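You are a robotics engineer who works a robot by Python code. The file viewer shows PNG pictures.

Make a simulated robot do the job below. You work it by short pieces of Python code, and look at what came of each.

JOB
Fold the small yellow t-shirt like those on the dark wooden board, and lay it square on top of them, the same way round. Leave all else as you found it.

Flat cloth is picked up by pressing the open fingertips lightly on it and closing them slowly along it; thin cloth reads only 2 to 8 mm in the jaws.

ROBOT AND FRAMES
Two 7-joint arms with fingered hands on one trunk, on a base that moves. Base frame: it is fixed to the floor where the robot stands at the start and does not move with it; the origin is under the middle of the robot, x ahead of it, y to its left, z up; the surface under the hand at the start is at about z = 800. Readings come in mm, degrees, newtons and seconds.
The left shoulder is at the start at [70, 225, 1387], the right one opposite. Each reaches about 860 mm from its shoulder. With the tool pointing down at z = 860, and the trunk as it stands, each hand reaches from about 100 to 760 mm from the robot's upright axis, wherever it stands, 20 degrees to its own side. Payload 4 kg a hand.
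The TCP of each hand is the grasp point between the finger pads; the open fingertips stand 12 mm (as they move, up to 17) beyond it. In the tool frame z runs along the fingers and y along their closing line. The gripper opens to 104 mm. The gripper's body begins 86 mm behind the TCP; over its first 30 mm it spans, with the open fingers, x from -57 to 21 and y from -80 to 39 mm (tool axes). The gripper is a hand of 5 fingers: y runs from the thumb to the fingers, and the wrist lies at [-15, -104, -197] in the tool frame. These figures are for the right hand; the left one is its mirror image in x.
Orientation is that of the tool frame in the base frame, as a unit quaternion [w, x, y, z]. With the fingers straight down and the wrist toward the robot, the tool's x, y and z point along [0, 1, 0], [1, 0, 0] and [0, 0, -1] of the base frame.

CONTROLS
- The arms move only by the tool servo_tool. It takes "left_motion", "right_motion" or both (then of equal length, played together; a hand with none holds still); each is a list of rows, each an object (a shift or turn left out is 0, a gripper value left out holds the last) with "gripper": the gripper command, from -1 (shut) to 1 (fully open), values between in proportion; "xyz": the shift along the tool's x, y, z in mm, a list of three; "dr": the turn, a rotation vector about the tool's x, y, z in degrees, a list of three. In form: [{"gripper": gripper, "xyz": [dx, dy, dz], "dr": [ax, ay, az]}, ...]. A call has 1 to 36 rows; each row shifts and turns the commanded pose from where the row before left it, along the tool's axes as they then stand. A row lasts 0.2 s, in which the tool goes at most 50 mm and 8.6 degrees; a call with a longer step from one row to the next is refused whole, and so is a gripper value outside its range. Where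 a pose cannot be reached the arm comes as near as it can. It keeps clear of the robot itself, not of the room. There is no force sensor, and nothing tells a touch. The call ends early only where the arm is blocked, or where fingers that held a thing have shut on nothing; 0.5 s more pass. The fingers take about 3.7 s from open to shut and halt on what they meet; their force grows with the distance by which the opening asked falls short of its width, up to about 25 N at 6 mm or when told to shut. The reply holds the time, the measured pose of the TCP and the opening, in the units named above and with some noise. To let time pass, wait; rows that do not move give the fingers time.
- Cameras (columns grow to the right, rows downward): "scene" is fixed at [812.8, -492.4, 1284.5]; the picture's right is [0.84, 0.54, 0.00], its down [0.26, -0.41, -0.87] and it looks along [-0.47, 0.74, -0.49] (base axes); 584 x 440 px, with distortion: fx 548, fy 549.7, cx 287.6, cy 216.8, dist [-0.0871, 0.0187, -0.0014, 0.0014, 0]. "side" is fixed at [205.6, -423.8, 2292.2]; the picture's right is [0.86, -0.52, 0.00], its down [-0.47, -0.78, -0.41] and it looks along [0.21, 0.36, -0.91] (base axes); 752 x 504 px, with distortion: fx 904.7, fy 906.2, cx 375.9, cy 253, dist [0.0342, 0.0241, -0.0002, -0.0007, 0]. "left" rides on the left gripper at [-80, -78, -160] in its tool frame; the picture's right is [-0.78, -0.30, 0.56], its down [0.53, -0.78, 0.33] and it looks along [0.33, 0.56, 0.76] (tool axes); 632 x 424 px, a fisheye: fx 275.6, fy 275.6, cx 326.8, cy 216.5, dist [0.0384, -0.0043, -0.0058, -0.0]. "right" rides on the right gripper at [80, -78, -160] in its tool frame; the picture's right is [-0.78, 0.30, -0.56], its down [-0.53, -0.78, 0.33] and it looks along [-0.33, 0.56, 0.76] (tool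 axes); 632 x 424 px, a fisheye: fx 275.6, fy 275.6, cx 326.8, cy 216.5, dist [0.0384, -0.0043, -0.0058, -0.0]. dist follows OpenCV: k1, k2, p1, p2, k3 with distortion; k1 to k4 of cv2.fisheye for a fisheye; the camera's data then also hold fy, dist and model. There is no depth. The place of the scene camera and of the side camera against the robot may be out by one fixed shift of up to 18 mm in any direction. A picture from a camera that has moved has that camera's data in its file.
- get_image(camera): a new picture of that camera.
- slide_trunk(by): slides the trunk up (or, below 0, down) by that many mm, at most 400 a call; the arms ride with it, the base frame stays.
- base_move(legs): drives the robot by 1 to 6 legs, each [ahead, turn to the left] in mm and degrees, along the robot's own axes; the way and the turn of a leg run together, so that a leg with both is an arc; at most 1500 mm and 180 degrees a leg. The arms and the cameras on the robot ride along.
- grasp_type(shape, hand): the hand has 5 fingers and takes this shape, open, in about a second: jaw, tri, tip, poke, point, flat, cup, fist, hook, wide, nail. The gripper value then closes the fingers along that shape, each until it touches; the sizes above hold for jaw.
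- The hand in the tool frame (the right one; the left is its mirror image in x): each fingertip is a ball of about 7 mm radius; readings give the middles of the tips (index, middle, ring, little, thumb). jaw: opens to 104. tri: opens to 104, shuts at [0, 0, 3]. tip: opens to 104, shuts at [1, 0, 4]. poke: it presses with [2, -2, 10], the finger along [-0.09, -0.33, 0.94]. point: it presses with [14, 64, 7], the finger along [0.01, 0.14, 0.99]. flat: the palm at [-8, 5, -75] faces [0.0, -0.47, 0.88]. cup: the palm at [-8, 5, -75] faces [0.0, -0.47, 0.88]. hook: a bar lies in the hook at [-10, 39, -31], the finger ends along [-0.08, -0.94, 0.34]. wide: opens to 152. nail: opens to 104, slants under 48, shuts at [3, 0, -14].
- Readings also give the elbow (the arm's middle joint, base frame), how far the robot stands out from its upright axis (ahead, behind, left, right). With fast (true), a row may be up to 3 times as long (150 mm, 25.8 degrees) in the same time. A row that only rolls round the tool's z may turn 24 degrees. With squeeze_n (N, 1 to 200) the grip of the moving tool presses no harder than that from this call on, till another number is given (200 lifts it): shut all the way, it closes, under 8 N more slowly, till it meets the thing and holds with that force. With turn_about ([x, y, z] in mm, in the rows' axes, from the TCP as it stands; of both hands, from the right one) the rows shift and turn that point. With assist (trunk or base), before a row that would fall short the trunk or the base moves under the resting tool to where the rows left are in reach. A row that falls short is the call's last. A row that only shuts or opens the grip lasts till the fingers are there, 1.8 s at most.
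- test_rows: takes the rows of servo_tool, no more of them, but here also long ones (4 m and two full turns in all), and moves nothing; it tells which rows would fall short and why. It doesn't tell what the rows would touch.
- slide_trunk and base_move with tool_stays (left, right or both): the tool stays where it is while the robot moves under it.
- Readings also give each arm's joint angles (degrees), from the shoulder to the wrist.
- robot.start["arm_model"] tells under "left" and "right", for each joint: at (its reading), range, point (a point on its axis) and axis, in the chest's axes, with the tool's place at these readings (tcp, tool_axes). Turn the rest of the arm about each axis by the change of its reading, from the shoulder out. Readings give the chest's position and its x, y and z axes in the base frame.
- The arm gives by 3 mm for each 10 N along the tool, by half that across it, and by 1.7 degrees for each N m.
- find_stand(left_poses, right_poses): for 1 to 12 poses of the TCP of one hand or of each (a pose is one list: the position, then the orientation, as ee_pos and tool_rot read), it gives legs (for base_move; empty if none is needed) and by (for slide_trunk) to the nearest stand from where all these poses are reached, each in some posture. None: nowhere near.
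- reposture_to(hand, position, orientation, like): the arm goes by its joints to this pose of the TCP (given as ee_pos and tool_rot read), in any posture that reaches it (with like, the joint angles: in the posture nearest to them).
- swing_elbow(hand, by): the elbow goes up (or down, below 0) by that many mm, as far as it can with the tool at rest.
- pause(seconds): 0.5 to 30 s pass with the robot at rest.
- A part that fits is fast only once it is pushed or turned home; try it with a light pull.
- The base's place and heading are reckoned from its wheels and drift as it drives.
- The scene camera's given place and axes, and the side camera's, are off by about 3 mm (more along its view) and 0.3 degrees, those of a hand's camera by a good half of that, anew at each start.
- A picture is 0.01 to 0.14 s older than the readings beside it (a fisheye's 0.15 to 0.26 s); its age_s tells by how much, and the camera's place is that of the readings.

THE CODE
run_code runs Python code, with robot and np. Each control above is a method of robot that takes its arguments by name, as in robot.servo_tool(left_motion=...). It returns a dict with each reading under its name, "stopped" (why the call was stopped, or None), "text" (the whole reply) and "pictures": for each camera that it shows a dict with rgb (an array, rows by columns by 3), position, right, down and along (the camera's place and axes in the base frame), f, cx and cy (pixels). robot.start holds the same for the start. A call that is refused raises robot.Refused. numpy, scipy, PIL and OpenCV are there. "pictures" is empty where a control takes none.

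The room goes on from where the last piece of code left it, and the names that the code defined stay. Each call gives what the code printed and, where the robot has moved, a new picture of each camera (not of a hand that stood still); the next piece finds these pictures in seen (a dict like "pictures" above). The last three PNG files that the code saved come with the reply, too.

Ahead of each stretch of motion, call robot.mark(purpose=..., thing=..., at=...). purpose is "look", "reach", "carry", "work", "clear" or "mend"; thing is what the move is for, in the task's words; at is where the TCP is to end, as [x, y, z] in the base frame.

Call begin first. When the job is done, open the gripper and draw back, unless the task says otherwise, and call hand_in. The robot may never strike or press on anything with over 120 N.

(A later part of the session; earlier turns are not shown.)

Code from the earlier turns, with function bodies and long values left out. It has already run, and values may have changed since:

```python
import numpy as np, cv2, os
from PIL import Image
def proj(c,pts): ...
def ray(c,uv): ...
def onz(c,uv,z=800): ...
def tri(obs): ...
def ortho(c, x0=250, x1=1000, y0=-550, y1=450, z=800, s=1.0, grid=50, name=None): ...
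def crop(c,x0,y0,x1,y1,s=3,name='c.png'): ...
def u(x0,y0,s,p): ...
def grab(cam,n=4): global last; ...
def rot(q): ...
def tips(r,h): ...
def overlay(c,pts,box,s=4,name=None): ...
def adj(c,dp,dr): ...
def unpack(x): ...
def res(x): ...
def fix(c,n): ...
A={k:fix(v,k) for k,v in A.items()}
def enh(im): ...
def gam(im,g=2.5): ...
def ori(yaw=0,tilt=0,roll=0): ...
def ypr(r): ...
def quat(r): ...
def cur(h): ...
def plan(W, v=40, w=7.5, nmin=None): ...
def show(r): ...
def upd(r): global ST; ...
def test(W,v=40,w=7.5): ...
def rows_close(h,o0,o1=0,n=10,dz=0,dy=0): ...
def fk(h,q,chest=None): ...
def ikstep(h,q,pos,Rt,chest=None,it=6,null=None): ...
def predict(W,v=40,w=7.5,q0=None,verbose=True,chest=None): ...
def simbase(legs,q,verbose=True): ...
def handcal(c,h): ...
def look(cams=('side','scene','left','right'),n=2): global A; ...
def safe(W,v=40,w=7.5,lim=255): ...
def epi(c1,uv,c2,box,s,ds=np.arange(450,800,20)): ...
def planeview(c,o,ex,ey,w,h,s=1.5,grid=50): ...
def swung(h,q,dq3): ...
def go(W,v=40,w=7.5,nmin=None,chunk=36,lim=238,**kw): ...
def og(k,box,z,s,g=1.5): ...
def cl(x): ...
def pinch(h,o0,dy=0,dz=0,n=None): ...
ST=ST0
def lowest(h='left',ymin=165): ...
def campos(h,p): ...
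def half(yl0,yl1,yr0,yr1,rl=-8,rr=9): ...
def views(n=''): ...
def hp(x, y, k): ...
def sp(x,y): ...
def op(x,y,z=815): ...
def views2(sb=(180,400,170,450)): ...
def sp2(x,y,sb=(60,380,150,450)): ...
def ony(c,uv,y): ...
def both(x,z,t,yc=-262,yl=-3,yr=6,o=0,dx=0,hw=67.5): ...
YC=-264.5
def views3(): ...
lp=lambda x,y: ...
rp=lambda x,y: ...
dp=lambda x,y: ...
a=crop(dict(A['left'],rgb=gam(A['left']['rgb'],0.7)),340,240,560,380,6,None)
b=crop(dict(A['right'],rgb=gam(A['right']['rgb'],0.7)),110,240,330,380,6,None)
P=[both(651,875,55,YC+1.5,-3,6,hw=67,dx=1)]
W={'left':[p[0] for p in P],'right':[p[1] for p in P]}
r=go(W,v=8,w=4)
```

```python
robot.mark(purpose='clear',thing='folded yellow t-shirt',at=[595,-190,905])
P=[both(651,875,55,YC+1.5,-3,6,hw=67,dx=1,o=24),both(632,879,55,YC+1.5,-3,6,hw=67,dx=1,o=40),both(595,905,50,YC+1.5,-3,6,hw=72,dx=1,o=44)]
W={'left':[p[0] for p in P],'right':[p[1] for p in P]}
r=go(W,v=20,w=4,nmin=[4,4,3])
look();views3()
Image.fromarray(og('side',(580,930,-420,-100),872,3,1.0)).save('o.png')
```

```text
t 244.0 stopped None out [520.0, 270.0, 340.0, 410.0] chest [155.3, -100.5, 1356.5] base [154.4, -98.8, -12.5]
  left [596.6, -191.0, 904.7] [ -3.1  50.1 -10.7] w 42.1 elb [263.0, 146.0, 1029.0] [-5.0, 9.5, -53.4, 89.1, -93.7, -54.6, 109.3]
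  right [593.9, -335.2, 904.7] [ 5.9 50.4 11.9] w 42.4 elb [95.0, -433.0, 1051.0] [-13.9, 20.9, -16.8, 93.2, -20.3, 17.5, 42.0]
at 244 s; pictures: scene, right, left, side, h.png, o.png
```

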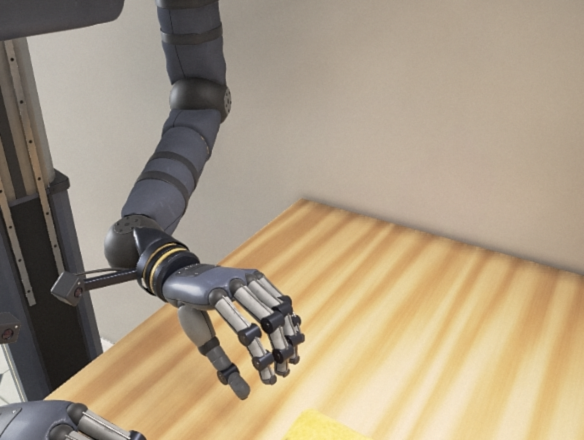

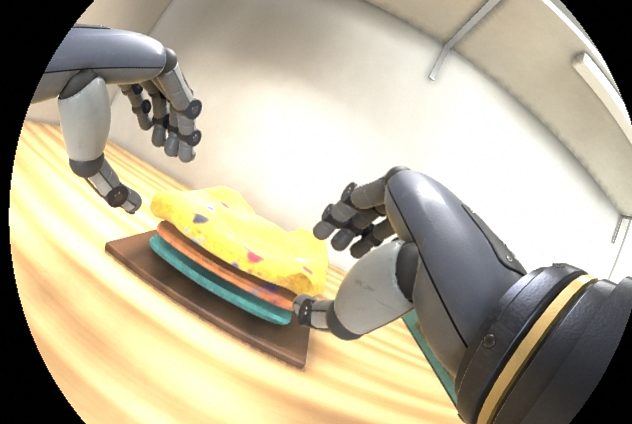

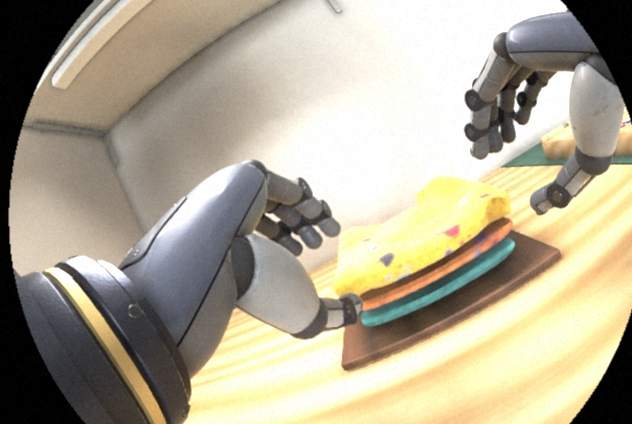

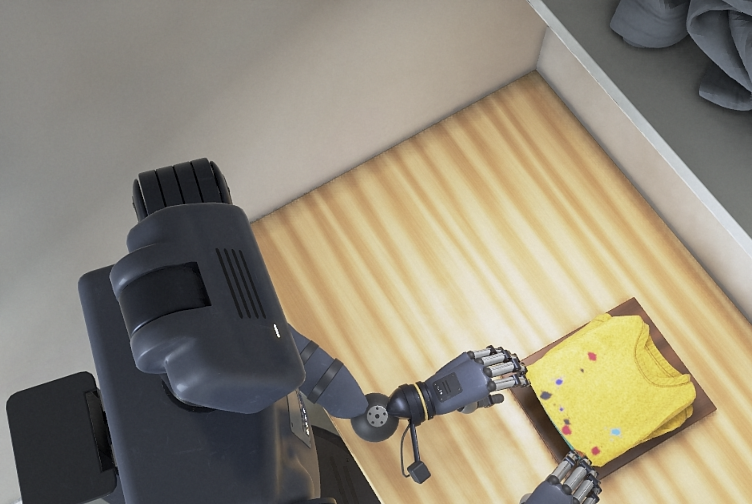

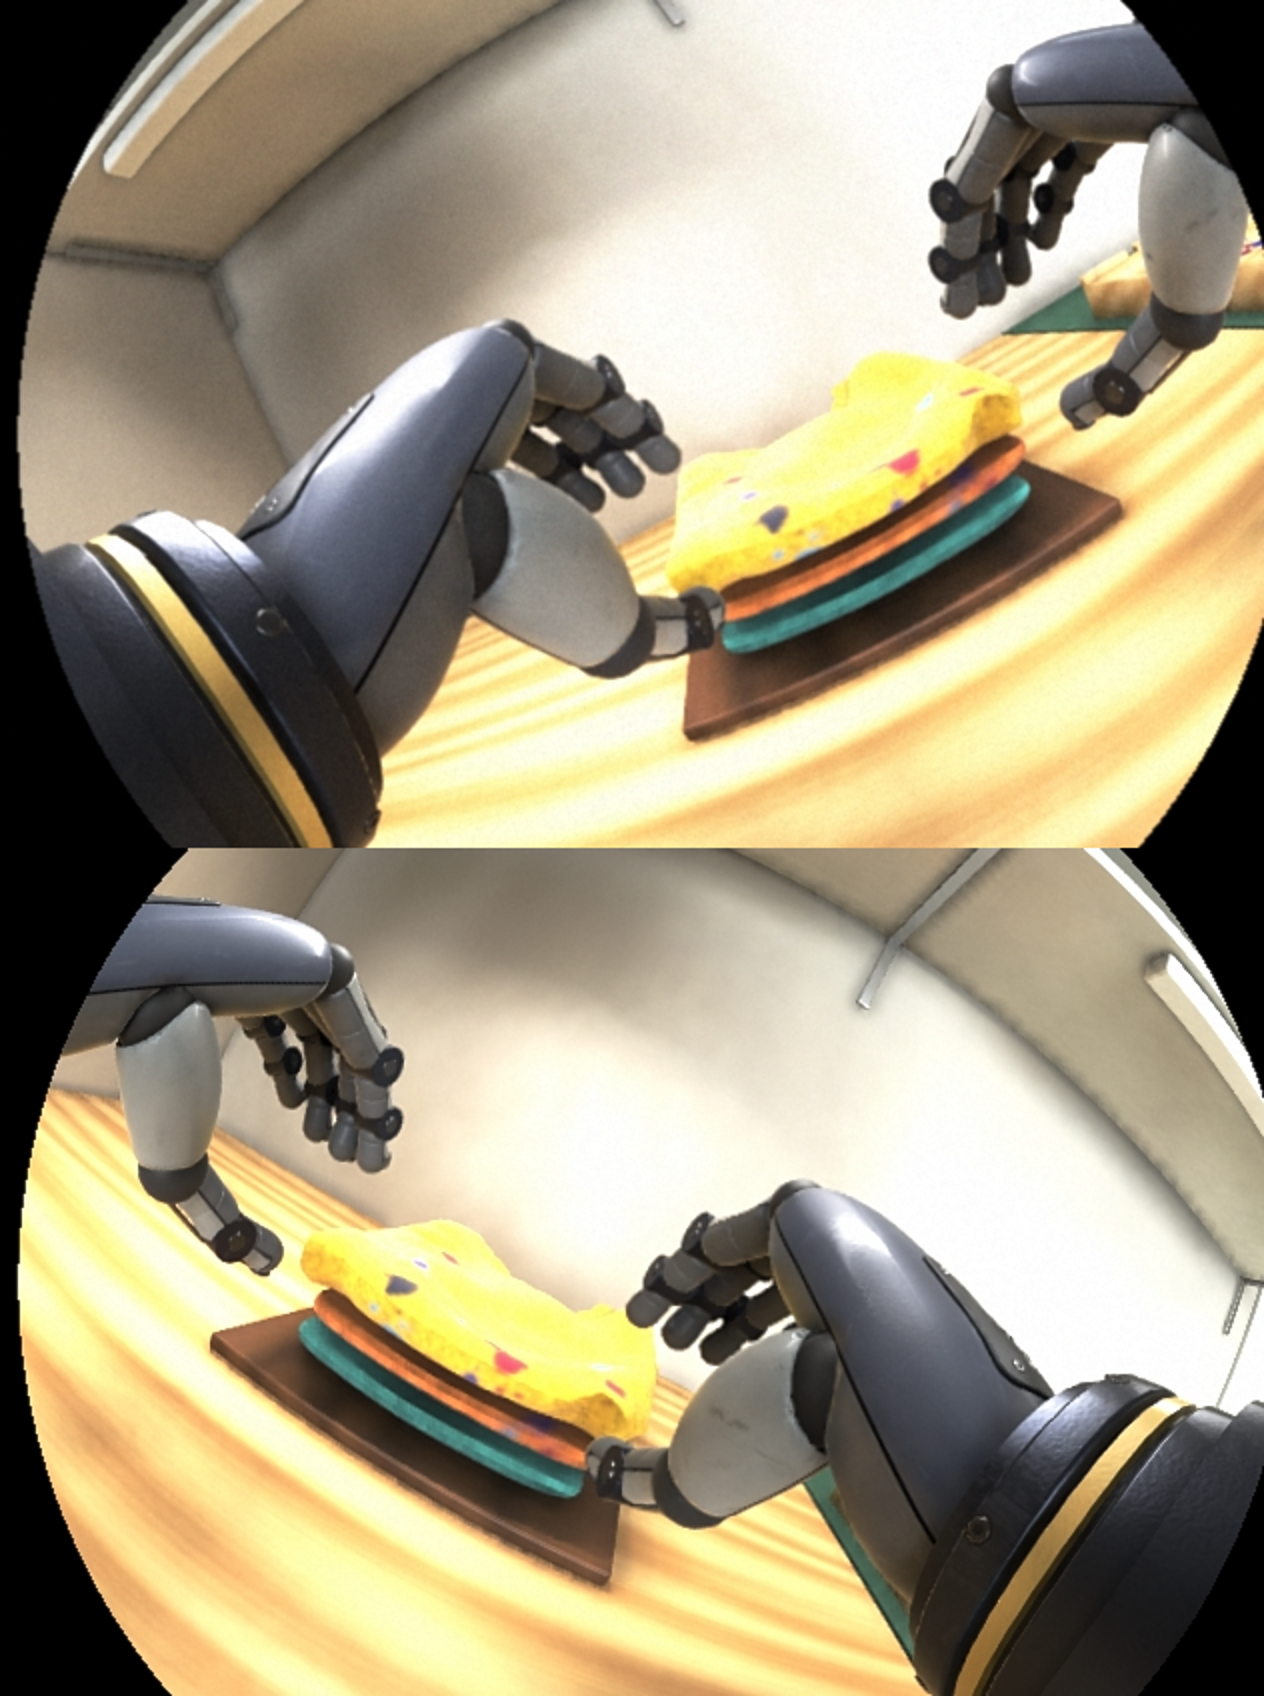

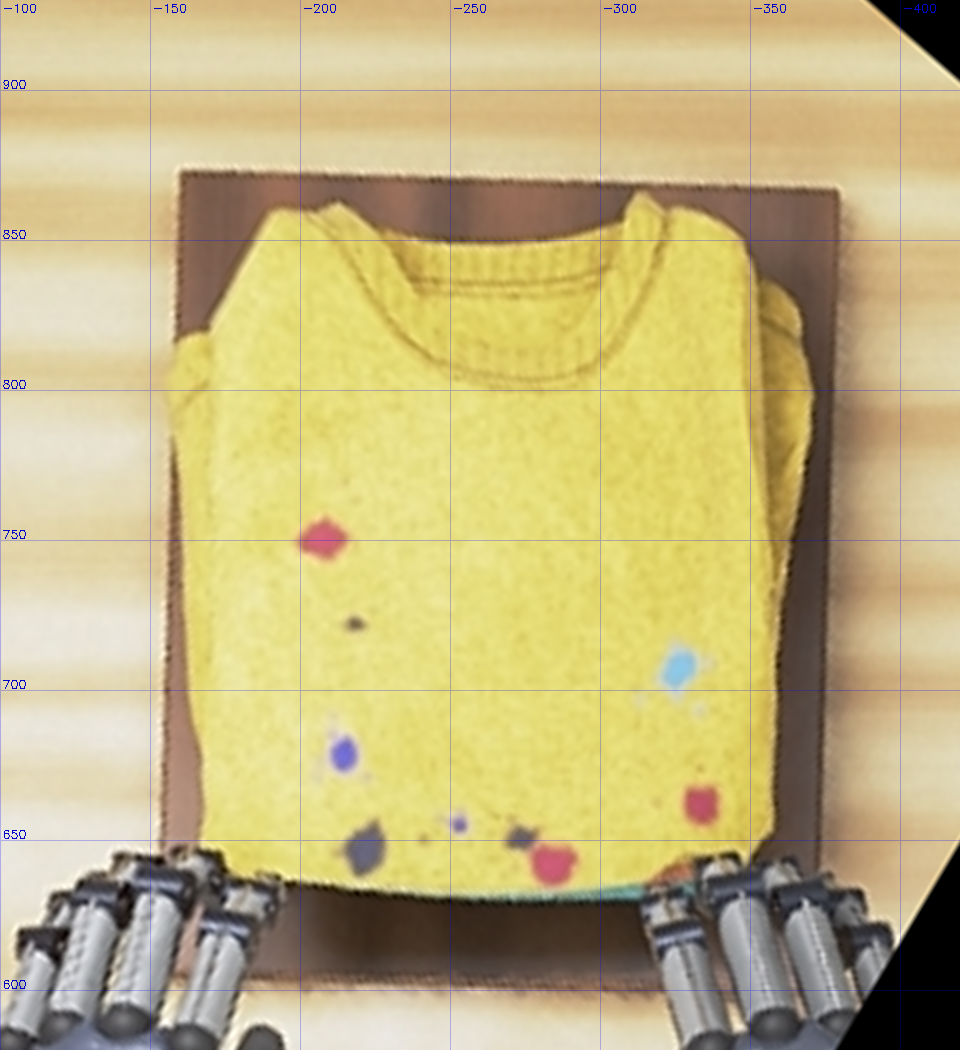

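```python
look(n=4)
a=crop(dict(A['left'],rgb=gam(A['left']['rgb'],3)),320,160,540,340,5,None);b=crop(dict(A['right'],rgb=gam(A['right']['rgb'],3)),130,165,350,345,5,None)
Image.fromarray(np.vstack([a,b])).save('h.png')
Image.fromarray(crop(dict(A['side'],rgb=gam(A['side']['rgb'],2.2)),510,290,720,490,6,None)).save('o.png')
Image.fromarray(crop(dict(A['scene'],rgb=gam(A['scene']['rgb'],1.5)),250,380,420,440,6,None)).save('s.png')
```

```text
at 244 s; pictures: h.png, o.png, s.png
```

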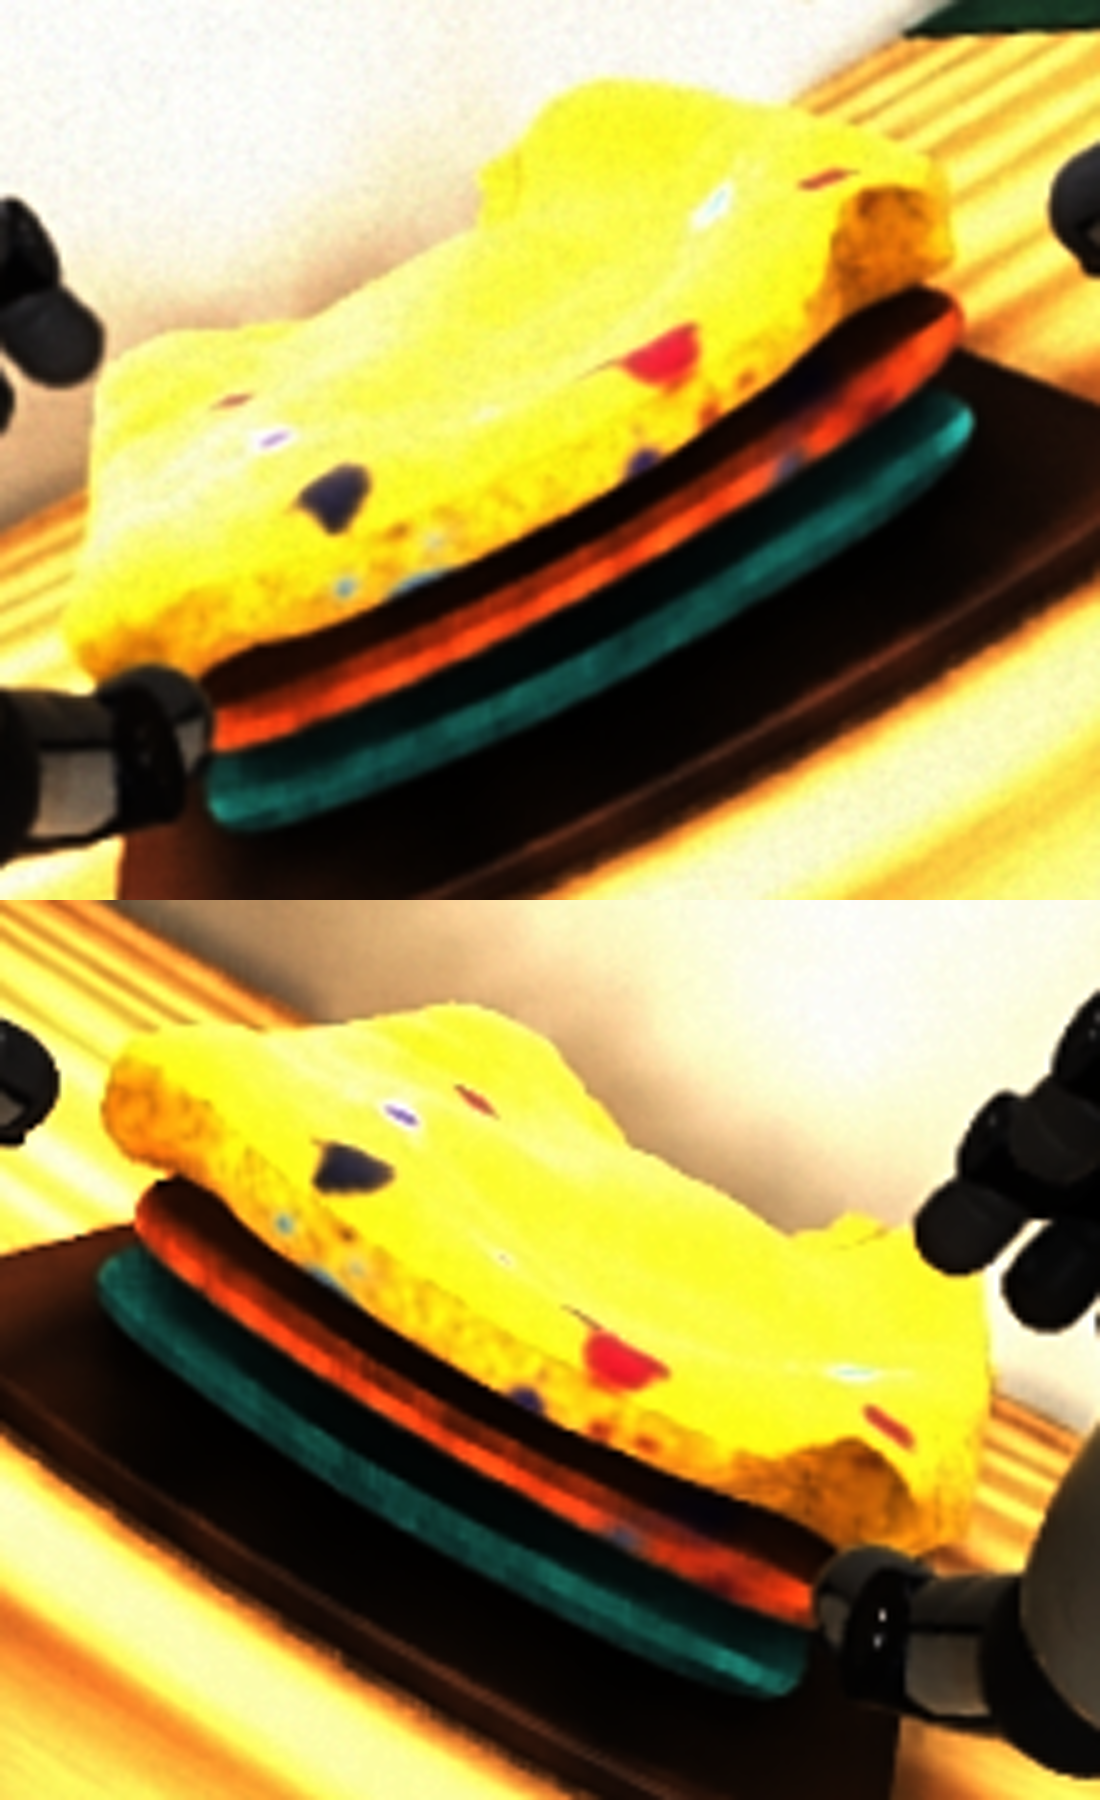

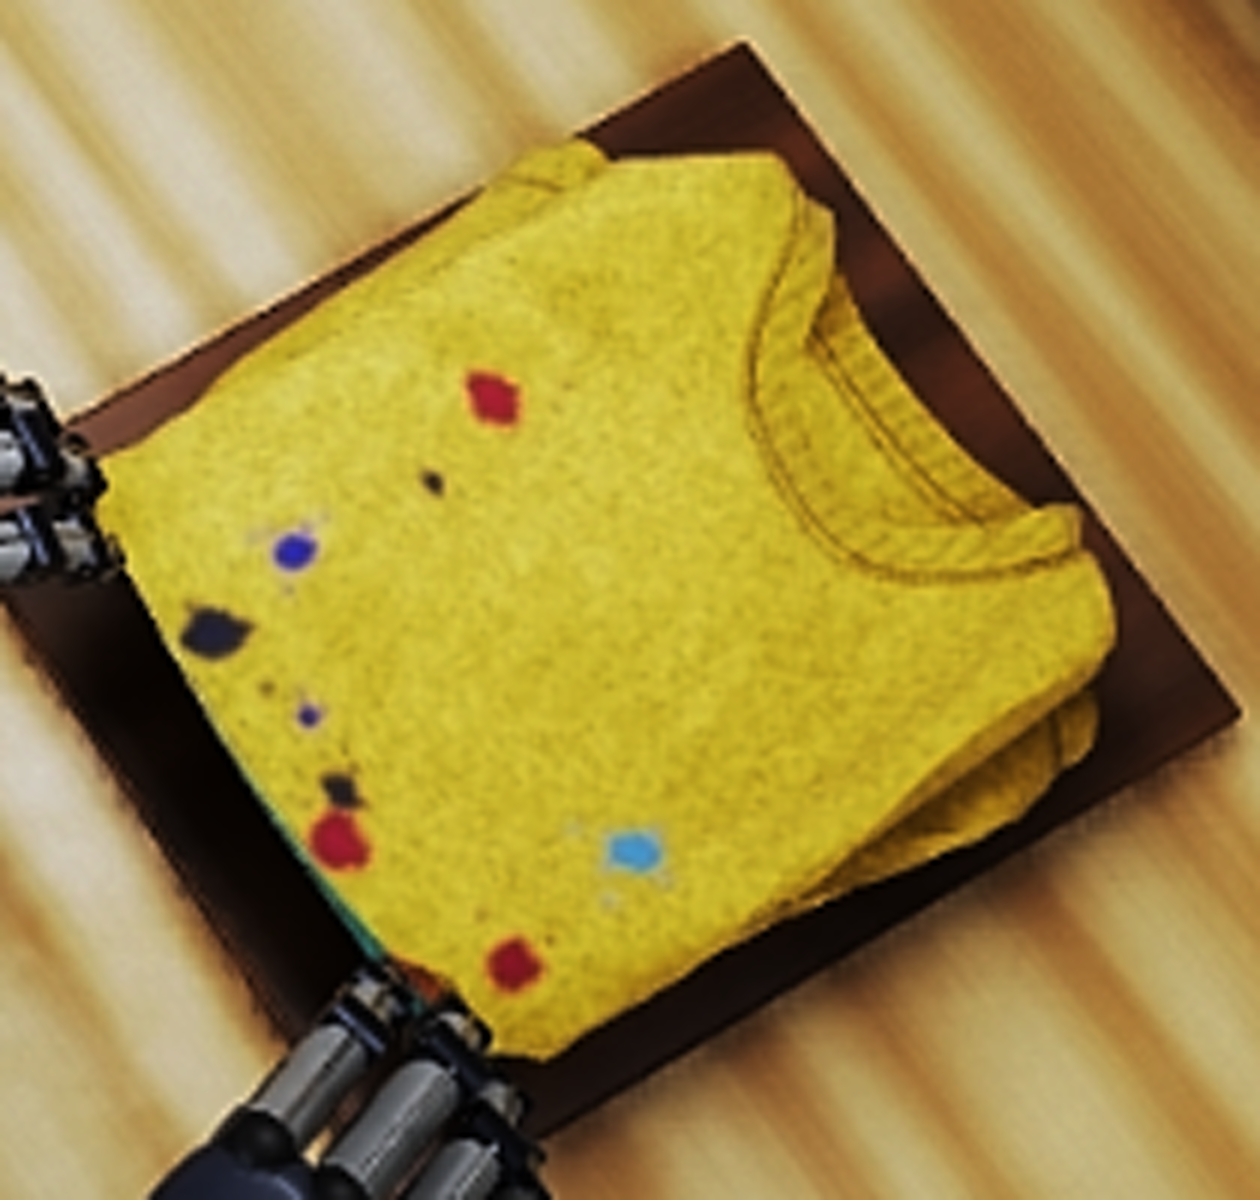

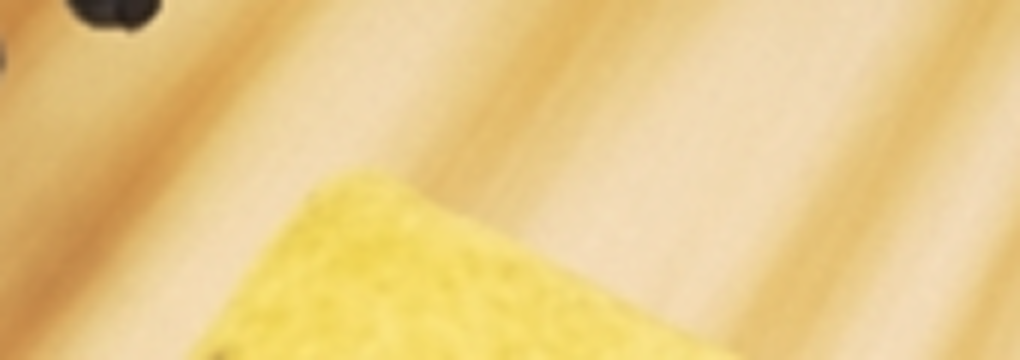

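```python
lp=lambda x,y:(320+x/5-.4,160+y/5-.4);rp=lambda x,y:(130+x/5-.4,165+(y-900)/5-.4);dp=lambda x,y:(510+x/6-.4,290+y/6-.4)
# shift hand cameras by the odometry drift
AL=dict(A['left'],position=A['left']['position']+[0,3.5,0]);AR=dict(A['right'],position=A['right']['position']+[0,3.5,0]);S=A['side']
for nm,l,r_,d in [('red far',(232,401),(475,1100),(493,398)),('violet',(273,438),(400,1114),(295,551)),('black',(335,497),(352,1168),(214,633)),('red near',(665,355),(622,1360),(340,841)),('cyan',(713,205),(850,1373),(634,852)),('red right',(824,179),(888,1427),(514,964)),('collar R',(480,178),(858,1216),(1075,508))]:
    print(nm,tri([(AL,lp(*l)),(AR,rp(*r_)),(S,dp(*d))]))
def onx(c,uv,x):
    d=ray(c,uv)[0];t=(x-c['position'][0])/d[0];return (c['position']+t*d).round()
for x in (780,810,840):
    print(x,'R hump',onx(AL,lp(610,78),x),onx(AL,lp(660,82),x),'L hump',onx(AR,rp(470,1004),x),onx(AR,rp(530,1028),x),onx(AL,lp(170,332),x),'mid',onx(AL,lp(400,268),x),onx(AR,rp(720,1195),x))
print('pile front top',tri([(AL,lp(790,465)),(AR,rp(622,1538))]))
```

```text
red far (array([ 749.3, -208.7,  874.6]), [1.1, 0.9, 0.7])
violet (array([ 675.7, -216.4,  881.6]), [0.8, 0.7, 0.4])
black (array([ 645.8, -222.3,  875.6]), [1.2, 1.1, 0.1])
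red near (array([ 642.7, -284.7,  870.3]), [1.5, 0.9, 0.7])
cyan (array([ 707. , -326.2,  870.7]), [1.1, 1.0, 0.3])
red right (array([ 660.2, -334.1,  877.5]), [0.6, 0.4, 0.2])
collar R (array([ 864.5, -312.1,  874.4]), [2.0, 2.0, 1.1])
780 R hump [ 780. -341.  895.] [ 780. -353.  887.] L hump [ 780. -186.  892.] [ 780. -205.  894.] [ 780. -202.  891.] mid [ 780. -265.  877.] [ 780. -275.  878.]
810 R hump [ 810. -350.  890.] [ 810. -364.  881.] L hump [ 810. -177.  887.] [ 810. -197.  889.] [ 810. -200.  886.] mid [ 810. -268.  870.] [ 810. -272.  872.]
840 R hump [ 840. -359.  885.] [ 840. -374.  876.] L hump [ 840. -167.  882.] [ 840. -189.  884.] [ 840. -198.  881.] mid [ 840. -271.  864.] [ 840. -269.  866.]
pile front top (array([ 639.8, -298.7,  840.4]), [0.7, 0.7])
at 244 s; pictures: none, as the robot has not moved
```

```python
W={'left':[[635,-150,925,-2,42,-11,44],[705,-122,915,0,27,-11,44]],'right':[[633,-378,925,4,42,12,44],[705,-405,915,0,27,11,44]]}
o=safe(W,v=30);test(W,v=30)
robot.mark(purpose='reach',thing='side edges of the folded yellow t-shirt',at=[780,-128,862])
r=go(W,v=30)
look(n=3)
Image.fromarray(np.vstack([gam(A['left']['rgb'],2.2)[60:400,280:632],gam(A['right']['rgb'],2.2)[60:400,10:362]])).resize((352*3,680*3),Image.BICUBIC).save('h.png')
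```

```text
left n 5 elbow y 161.0 171.0 zmin 1031.0 end [ 325.  168. 1036.] q [  4.  15. -37. 100. -37. -49.  71.] margin [60. 35. 98. 42. 78. 64. 70.] err 0.0
right n 5 elbow y -560.0 -467.0 zmin 1060.0 end [ 245. -560. 1125.] q [ 24.  41. -51.  88.   0. -17.  61.] margin [ 56.  50.  96.  48. 145.  98. 111.] err 0.0
5 every row is in reach
left fingertips at the last pose, as now bent (base frame): [[732.0, -129.0, 926.0], [734.0, -112.0, 923.0], [733.0, -94.0, 923.0], [731.0, -77.0, 932.0], [680.0, -123.0, 899.0]]
right fingertips at the last pose, as now bent (base frame): [[732.0, -397.0, 926.0], [734.0, -414.0, 923.0], [733.0, -430.0, 924.0], [731.0, -448.0, 932.0], [681.0, -403.0, 899.0]]
t 246.2 stopped None out [650.0, 270.0, 380.0, 510.0] chest [153.9, -100.6, 1356.4] base [154.4, -98.8, -12.5]
  left [706.4, -122.4, 914.4] [ -0.1  27.1 -11.2] w 42.1 elb [334.0, 174.0, 1039.0] [5.5, 16.5, -39.1, 99.4, -36.9, -50.0, 72.9]
  right [704.4, -404.4, 915.3] [ 0.3 26.9 10.9] w 42.4 elb [244.0, -559.0, 1123.0] [23.7, 40.6, -50.3, 87.7, 2.4, -17.0, 57.7]
at 246 s; pictures: scene, right, left, side
```

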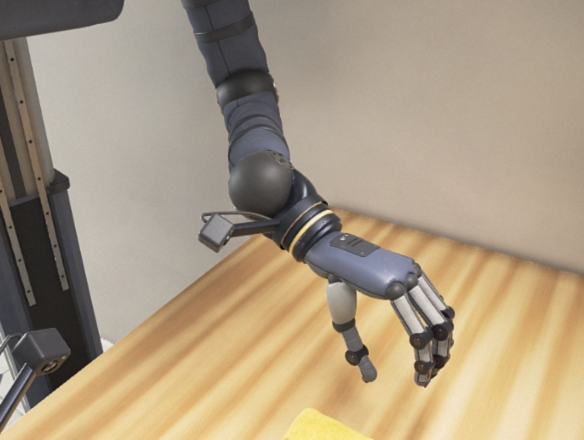

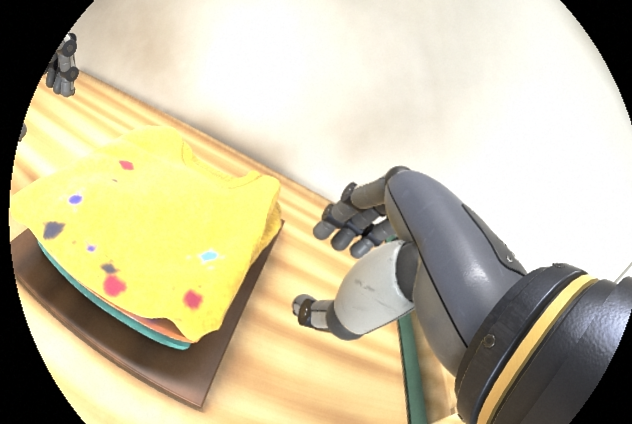

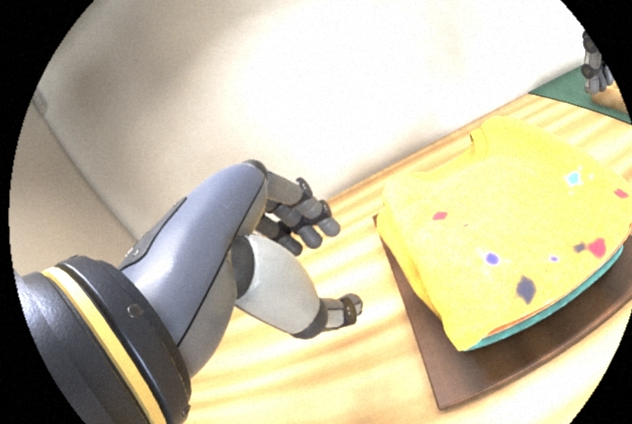

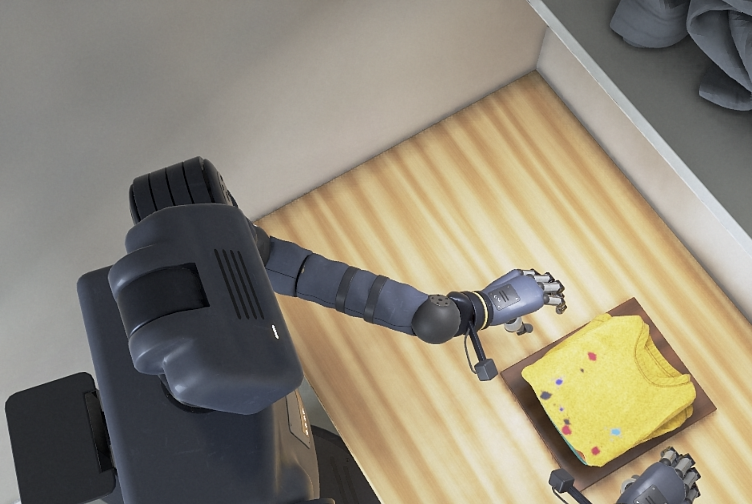

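```python
a=crop(dict(A['left'],rgb=gam(A['left']['rgb'],3.5)),355,160,485,360,7,None);b=crop(dict(A['right'],rgb=gam(A['right']['rgb'],3.5)),170,160,300,360,7,None)
Image.fromarray(np.hstack([a,b])).save('h2.png')
Image.fromarray(og('side',(600,900,-400,-130),862,4,1.8)).save('o2.png')
AL=dict(A['left'],position=A['left']['position']+[0,3.5,0]);AR=dict(A['right'],position=A['right']['position']+[0,3.5,0]);S=A['side']
```

```text
at 246 s; pictures: h2.png, o2.png
```

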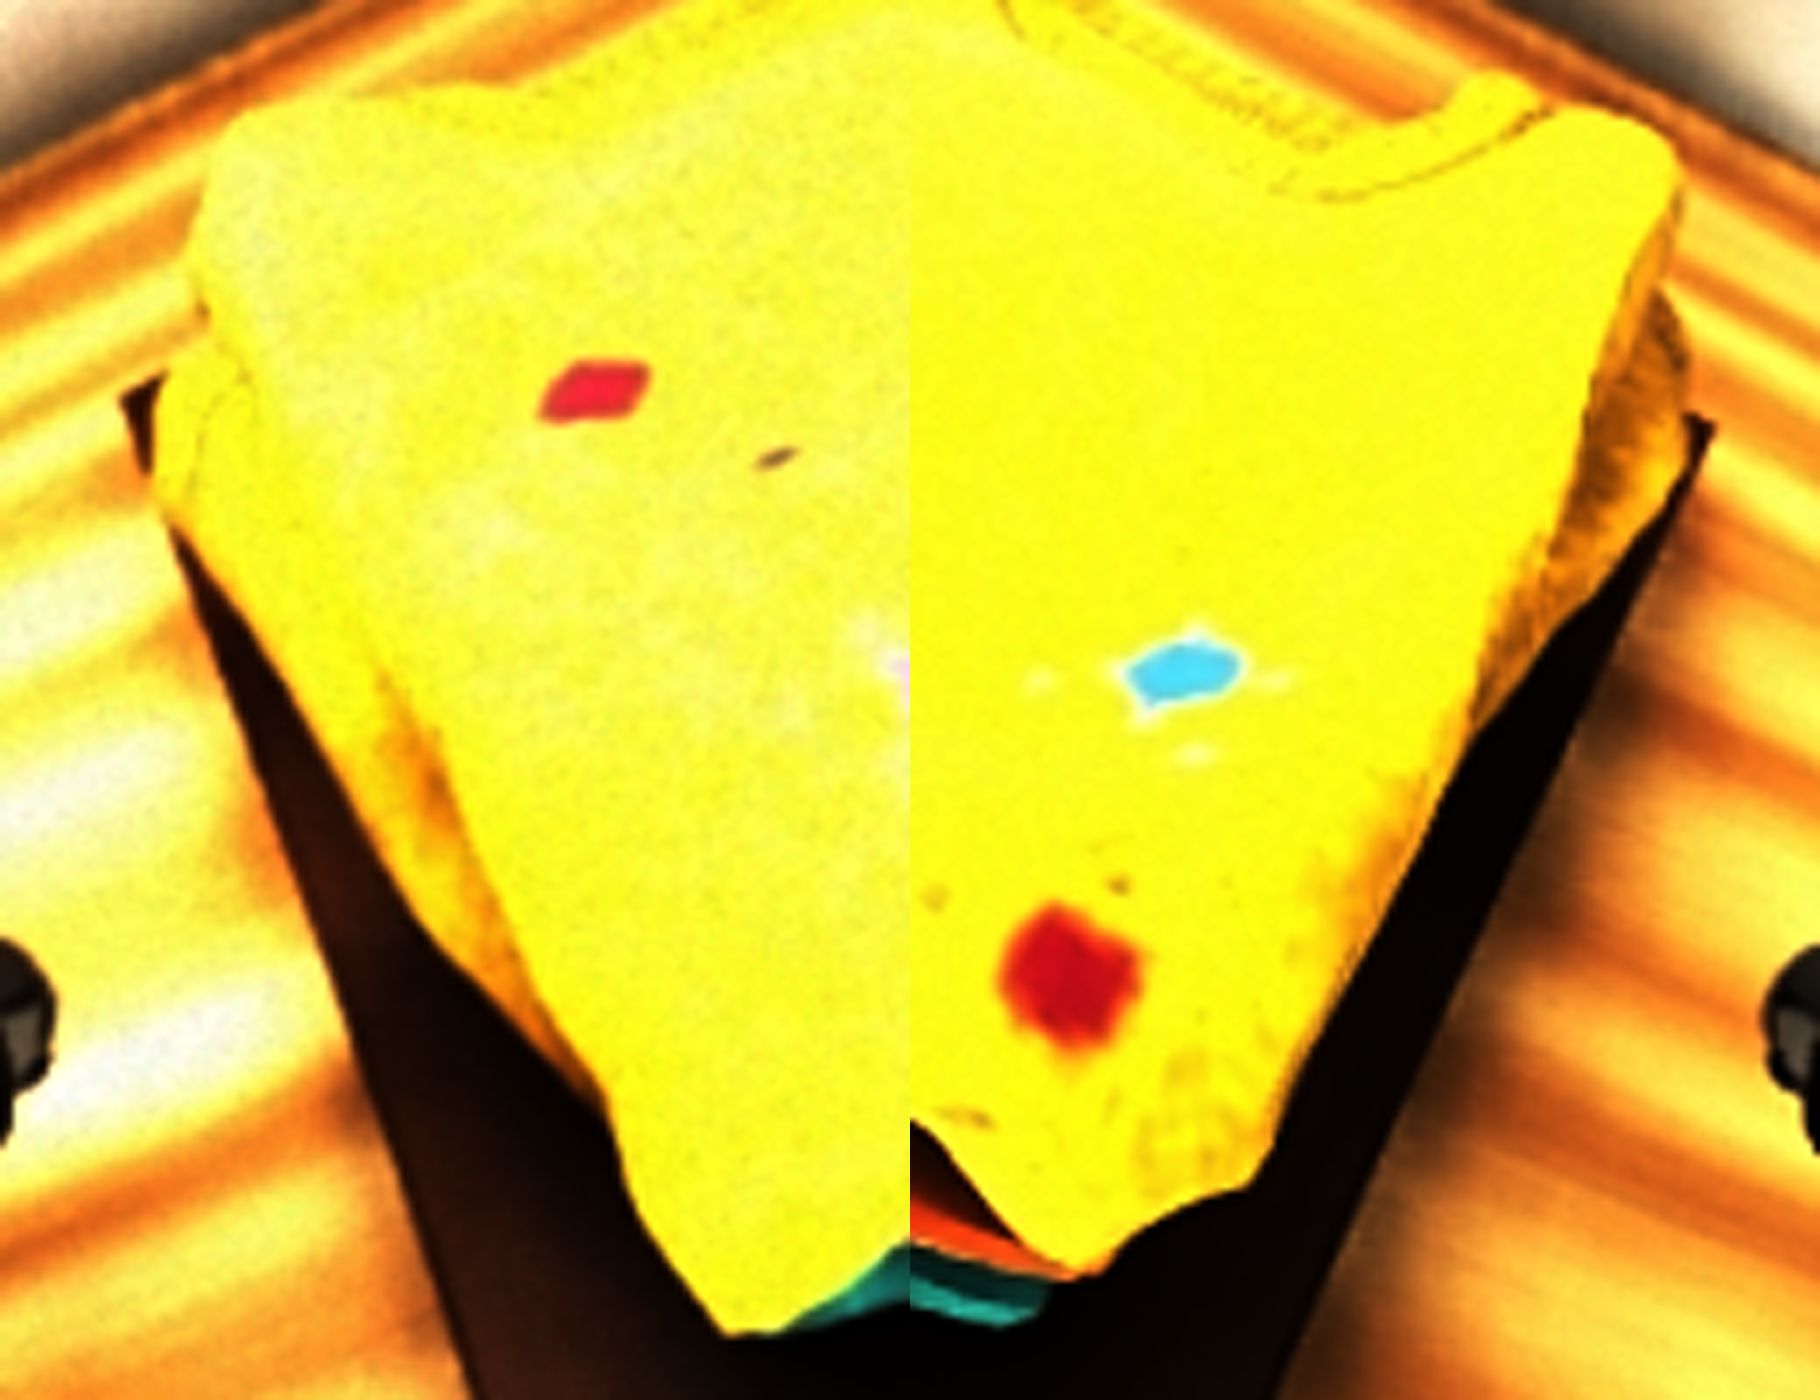

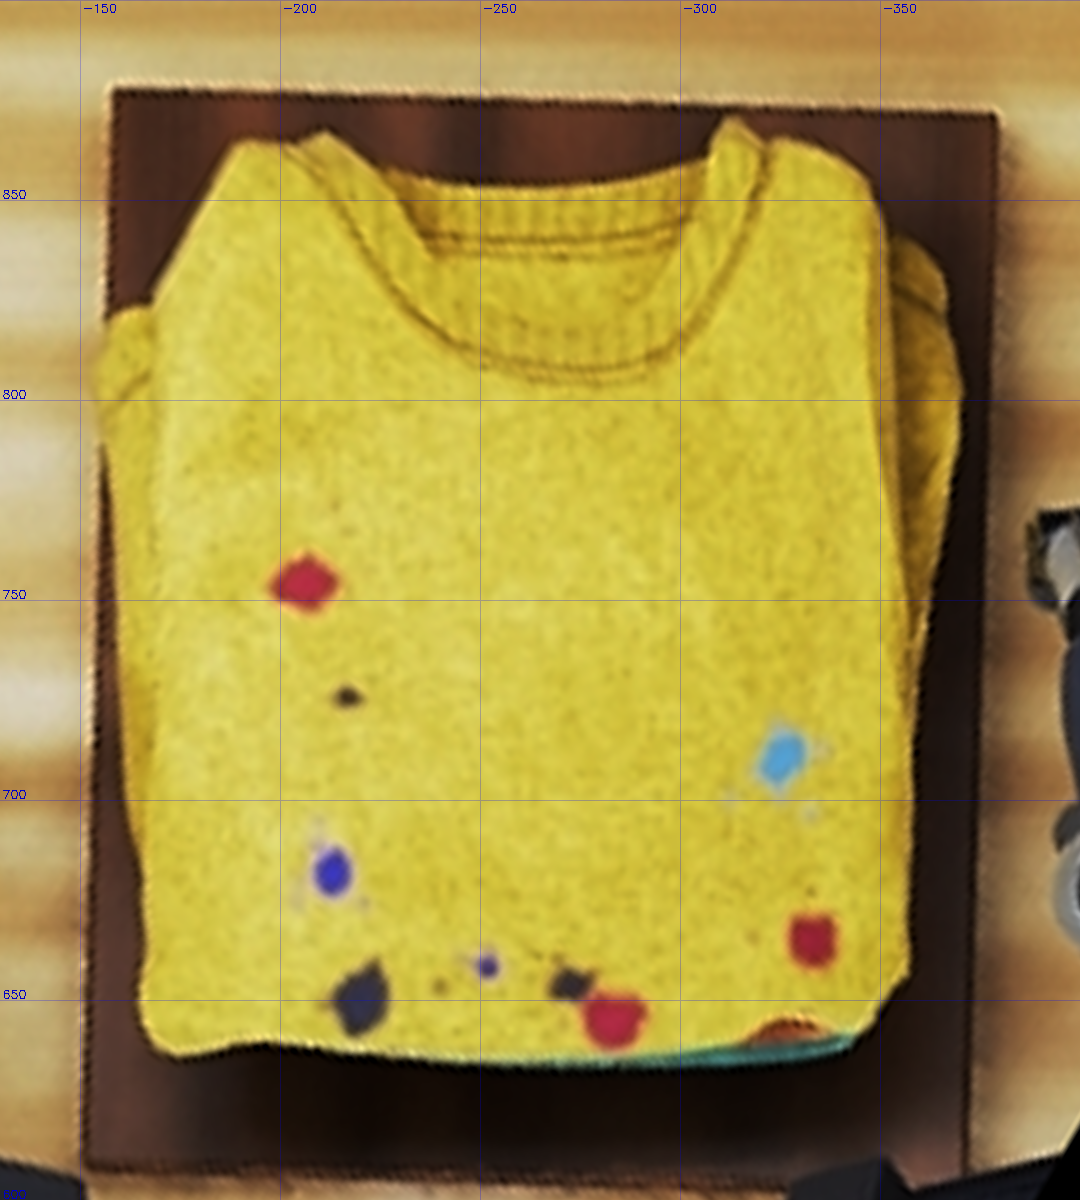

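```python
lp=lambda x,y:(355+x/7-.43,160+y/7-.43);rp=lambda x,y:(170+(x-910)/7-.43,160+y/7-.43)
so=lambda x,y:proj(S,np.array([[900-y/4,-130-x/4,862]]))[0]
print('L stitch outer',tri([(AL,lp(186,512)),(S,so(103,412))]))
print('L stitch inner',tri([(AL,lp(240,382)),(S,so(150,373))]))
print('L corner top',tri([(AL,lp(205,345)),(S,so(135,310))]))
print('L bend',tri([(AL,lp(430,945)),(S,so(130,815))]))
print('L shoulder',tri([(AL,lp(250,112)),(S,so(238,143))]))
print('L sh side',tri([(AL,lp(190,250)),(S,so(155,300))]))
print('L near corner',tri([(AL,lp(728,1333)),(S,so(165,1052))]))
print('R widest',tri([(AR,rp(1682,455)),(S,so(962,400))]))
print('R corner',tri([(AR,rp(1665,295)),(S,so(915,242))]))
print('R shoulder',tri([(AR,rp(1675,160)),(S,so(868,185))]))
print('R near',tri([(AR,rp(1255,1185)),(S,so(908,972))]))
print('red',tri([(AL,lp(595,390)),(S,so(305,585))]),'cyan',tri([(AR,rp(1185,675)),(S,so(783,757))]))
T44=np.array([[-5.5,28.5,4.5],[10.4,28.7,3.8],[27.9,30.2,-0.5],[42.7,32.6,-12.3],[0.4,-30.9,3.6]])
print(np.array(ST['left_fingertips']))
for yaw,t,rl in [(0,5,-11),(-5,5,-11),(-8,5,-15)]:
    print(ori(yaw,t,rl).apply(np.array(ST['left_fingertips'])).round(1).tolist())
```

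```text
L stitch outer (array([ 801.5, -154.7,  850.6]), [1.0, 1.0])
L stitch inner (array([ 804.5, -170.3,  865.9]), [2.1, 2.1])
L corner top (array([ 820.4, -167.4,  864.9]), [3.1, 3.1])
L bend (array([ 697.5, -161.8,  858.7]), [0.2, 0.2])
L shoulder (array([ 855.6, -194.3,  879.4]), [2.0, 2.0])
L sh side (array([ 815.2, -173.8,  883.9]), [1.2, 1.2])
L near corner (array([ 635.6, -172.1,  867.2]), [0.1, 0.1])
R widest (array([ 798.5, -370. ,  866. ]), [0.7, 0.7])
R corner (array([ 837.8, -357.3,  866.2]), [1.7, 1.7])
R shoulder (array([ 842.3, -347.4,  887.5]), [0.9, 0.9])
R near (array([ 655.8, -357.7,  865.7]), [0.6, 0.6])
red (array([ 747. , -209.4,  878.7]), [0.8, 0.8]) cyan (array([ 708. , -326.5,  869.9]), [0.2, 0.2])
[[ -5.7  29.2   3.7]
 [ 11.   29.4   4. ]
 [ 27.7  30.   -0.3]
 [ 42.5  31.5 -12. ]
 [ -0.3 -29.9   3.6]]
[[29.3, -6.3, 0.0], [29.8, 10.0, -3.4], [30.3, 27.2, -2.4], [31.1, 44.0, 6.4], [-29.5, -1.0, -6.1]]
[[28.6, -8.8, 0.0], [30.6, 7.4, -3.4], [32.6, 24.5, -2.4], [34.8, 41.1, 6.4], [-29.5, 1.6, -6.1]]
[[28.1, -10.5, 0.5], [30.9, 5.3, -4.1], [33.9, 22.3, -4.2], [37.2, 39.4, 3.3], [-29.4, 2.9, -6.0]]
at 246 s; pictures: none, as the robot has not moved
```

```python
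W={'left':[[752,-124,888,0,10,-11,44],[777,-136,861,0,-2,-11,44],[777,-170,861,0,-2,-11,44]],
   'right':[[752,-403,890,0,10,11,44],[777,-396,863,0,-2,11,44],[777,-362.5,863,0,-2,11,44]]}
v=[25,20,7]
o=safe(W,v=v);t=test(W,v=v)
assert 'every row' in t['text']
robot.mark(purpose='work',thing='square the sides of the folded yellow t-shirt',at=[777,-170,861])
r=go(W,v=v)
look(n=2)
Image.fromarray(np.vstack([gam(A['left']['rgb'],2.2)[60:400,280:632],gam(A['right']['rgb'],2.2)[60:400,10:362]])).resize((352*2,680*2),Image.BICUBIC).save('h3.png')
Image.fromarray(og('side',(600,900,-420,-110),868,3.3,1.5)).save('o3.png')
```

```text
left n 10 elbow y 94.0 168.0 zmin 1046.0 end [ 453.   94. 1081.] q [ 31.   7. -39.  68.   4. -58.  55.] margin [ 77.  30. 108.  48. 140.  57. 105.] err 0.0
right n 10 elbow y -566.0 -498.0 zmin 1151.0 end [ 423. -498. 1212.] q [ 63.  22. -98.  52.  70. -25.  34.] margin [103.  45.  49.  47.  86.  90. 116.] err 0.0
10 every row is in reach
left fingertips at the last pose, as now bent (base frame): [[804.0, -176.0, 857.0], [804.0, -159.0, 854.0], [804.0, -142.0, 855.0], [807.0, -125.0, 863.0], [745.0, -170.0, 859.0]]
right fingertips at the last pose, as now bent (base frame): [[807.0, -356.0, 859.0], [807.0, -372.0, 856.0], [808.0, -389.0, 857.0], [809.0, -407.0, 865.0], [749.0, -361.0, 861.0]]
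t 248.7 stopped None out [730.0, 270.0, 330.0, 400.0] chest [154.5, -100.2, 1356.6] base [154.4, -98.8, -12.5]
  left [777.2, -168.6, 860.8] [  0.4  -2.2 -11.2] w 42.4 elb [453.0, 95.0, 1081.0] [30.4, 7.5, -39.3, 67.9, 3.5, -57.7, 55.2]
  right [777.4, -362.1, 863.3] [-0.1 -2.  11.2] w 42.6 elb [418.0, -498.0, 1203.0] [60.7, 22.2, -92.5, 52.1, 67.0, -27.0, 32.0]
at 249 s; pictures: scene, right, left, side, h3.png, o3.png
```

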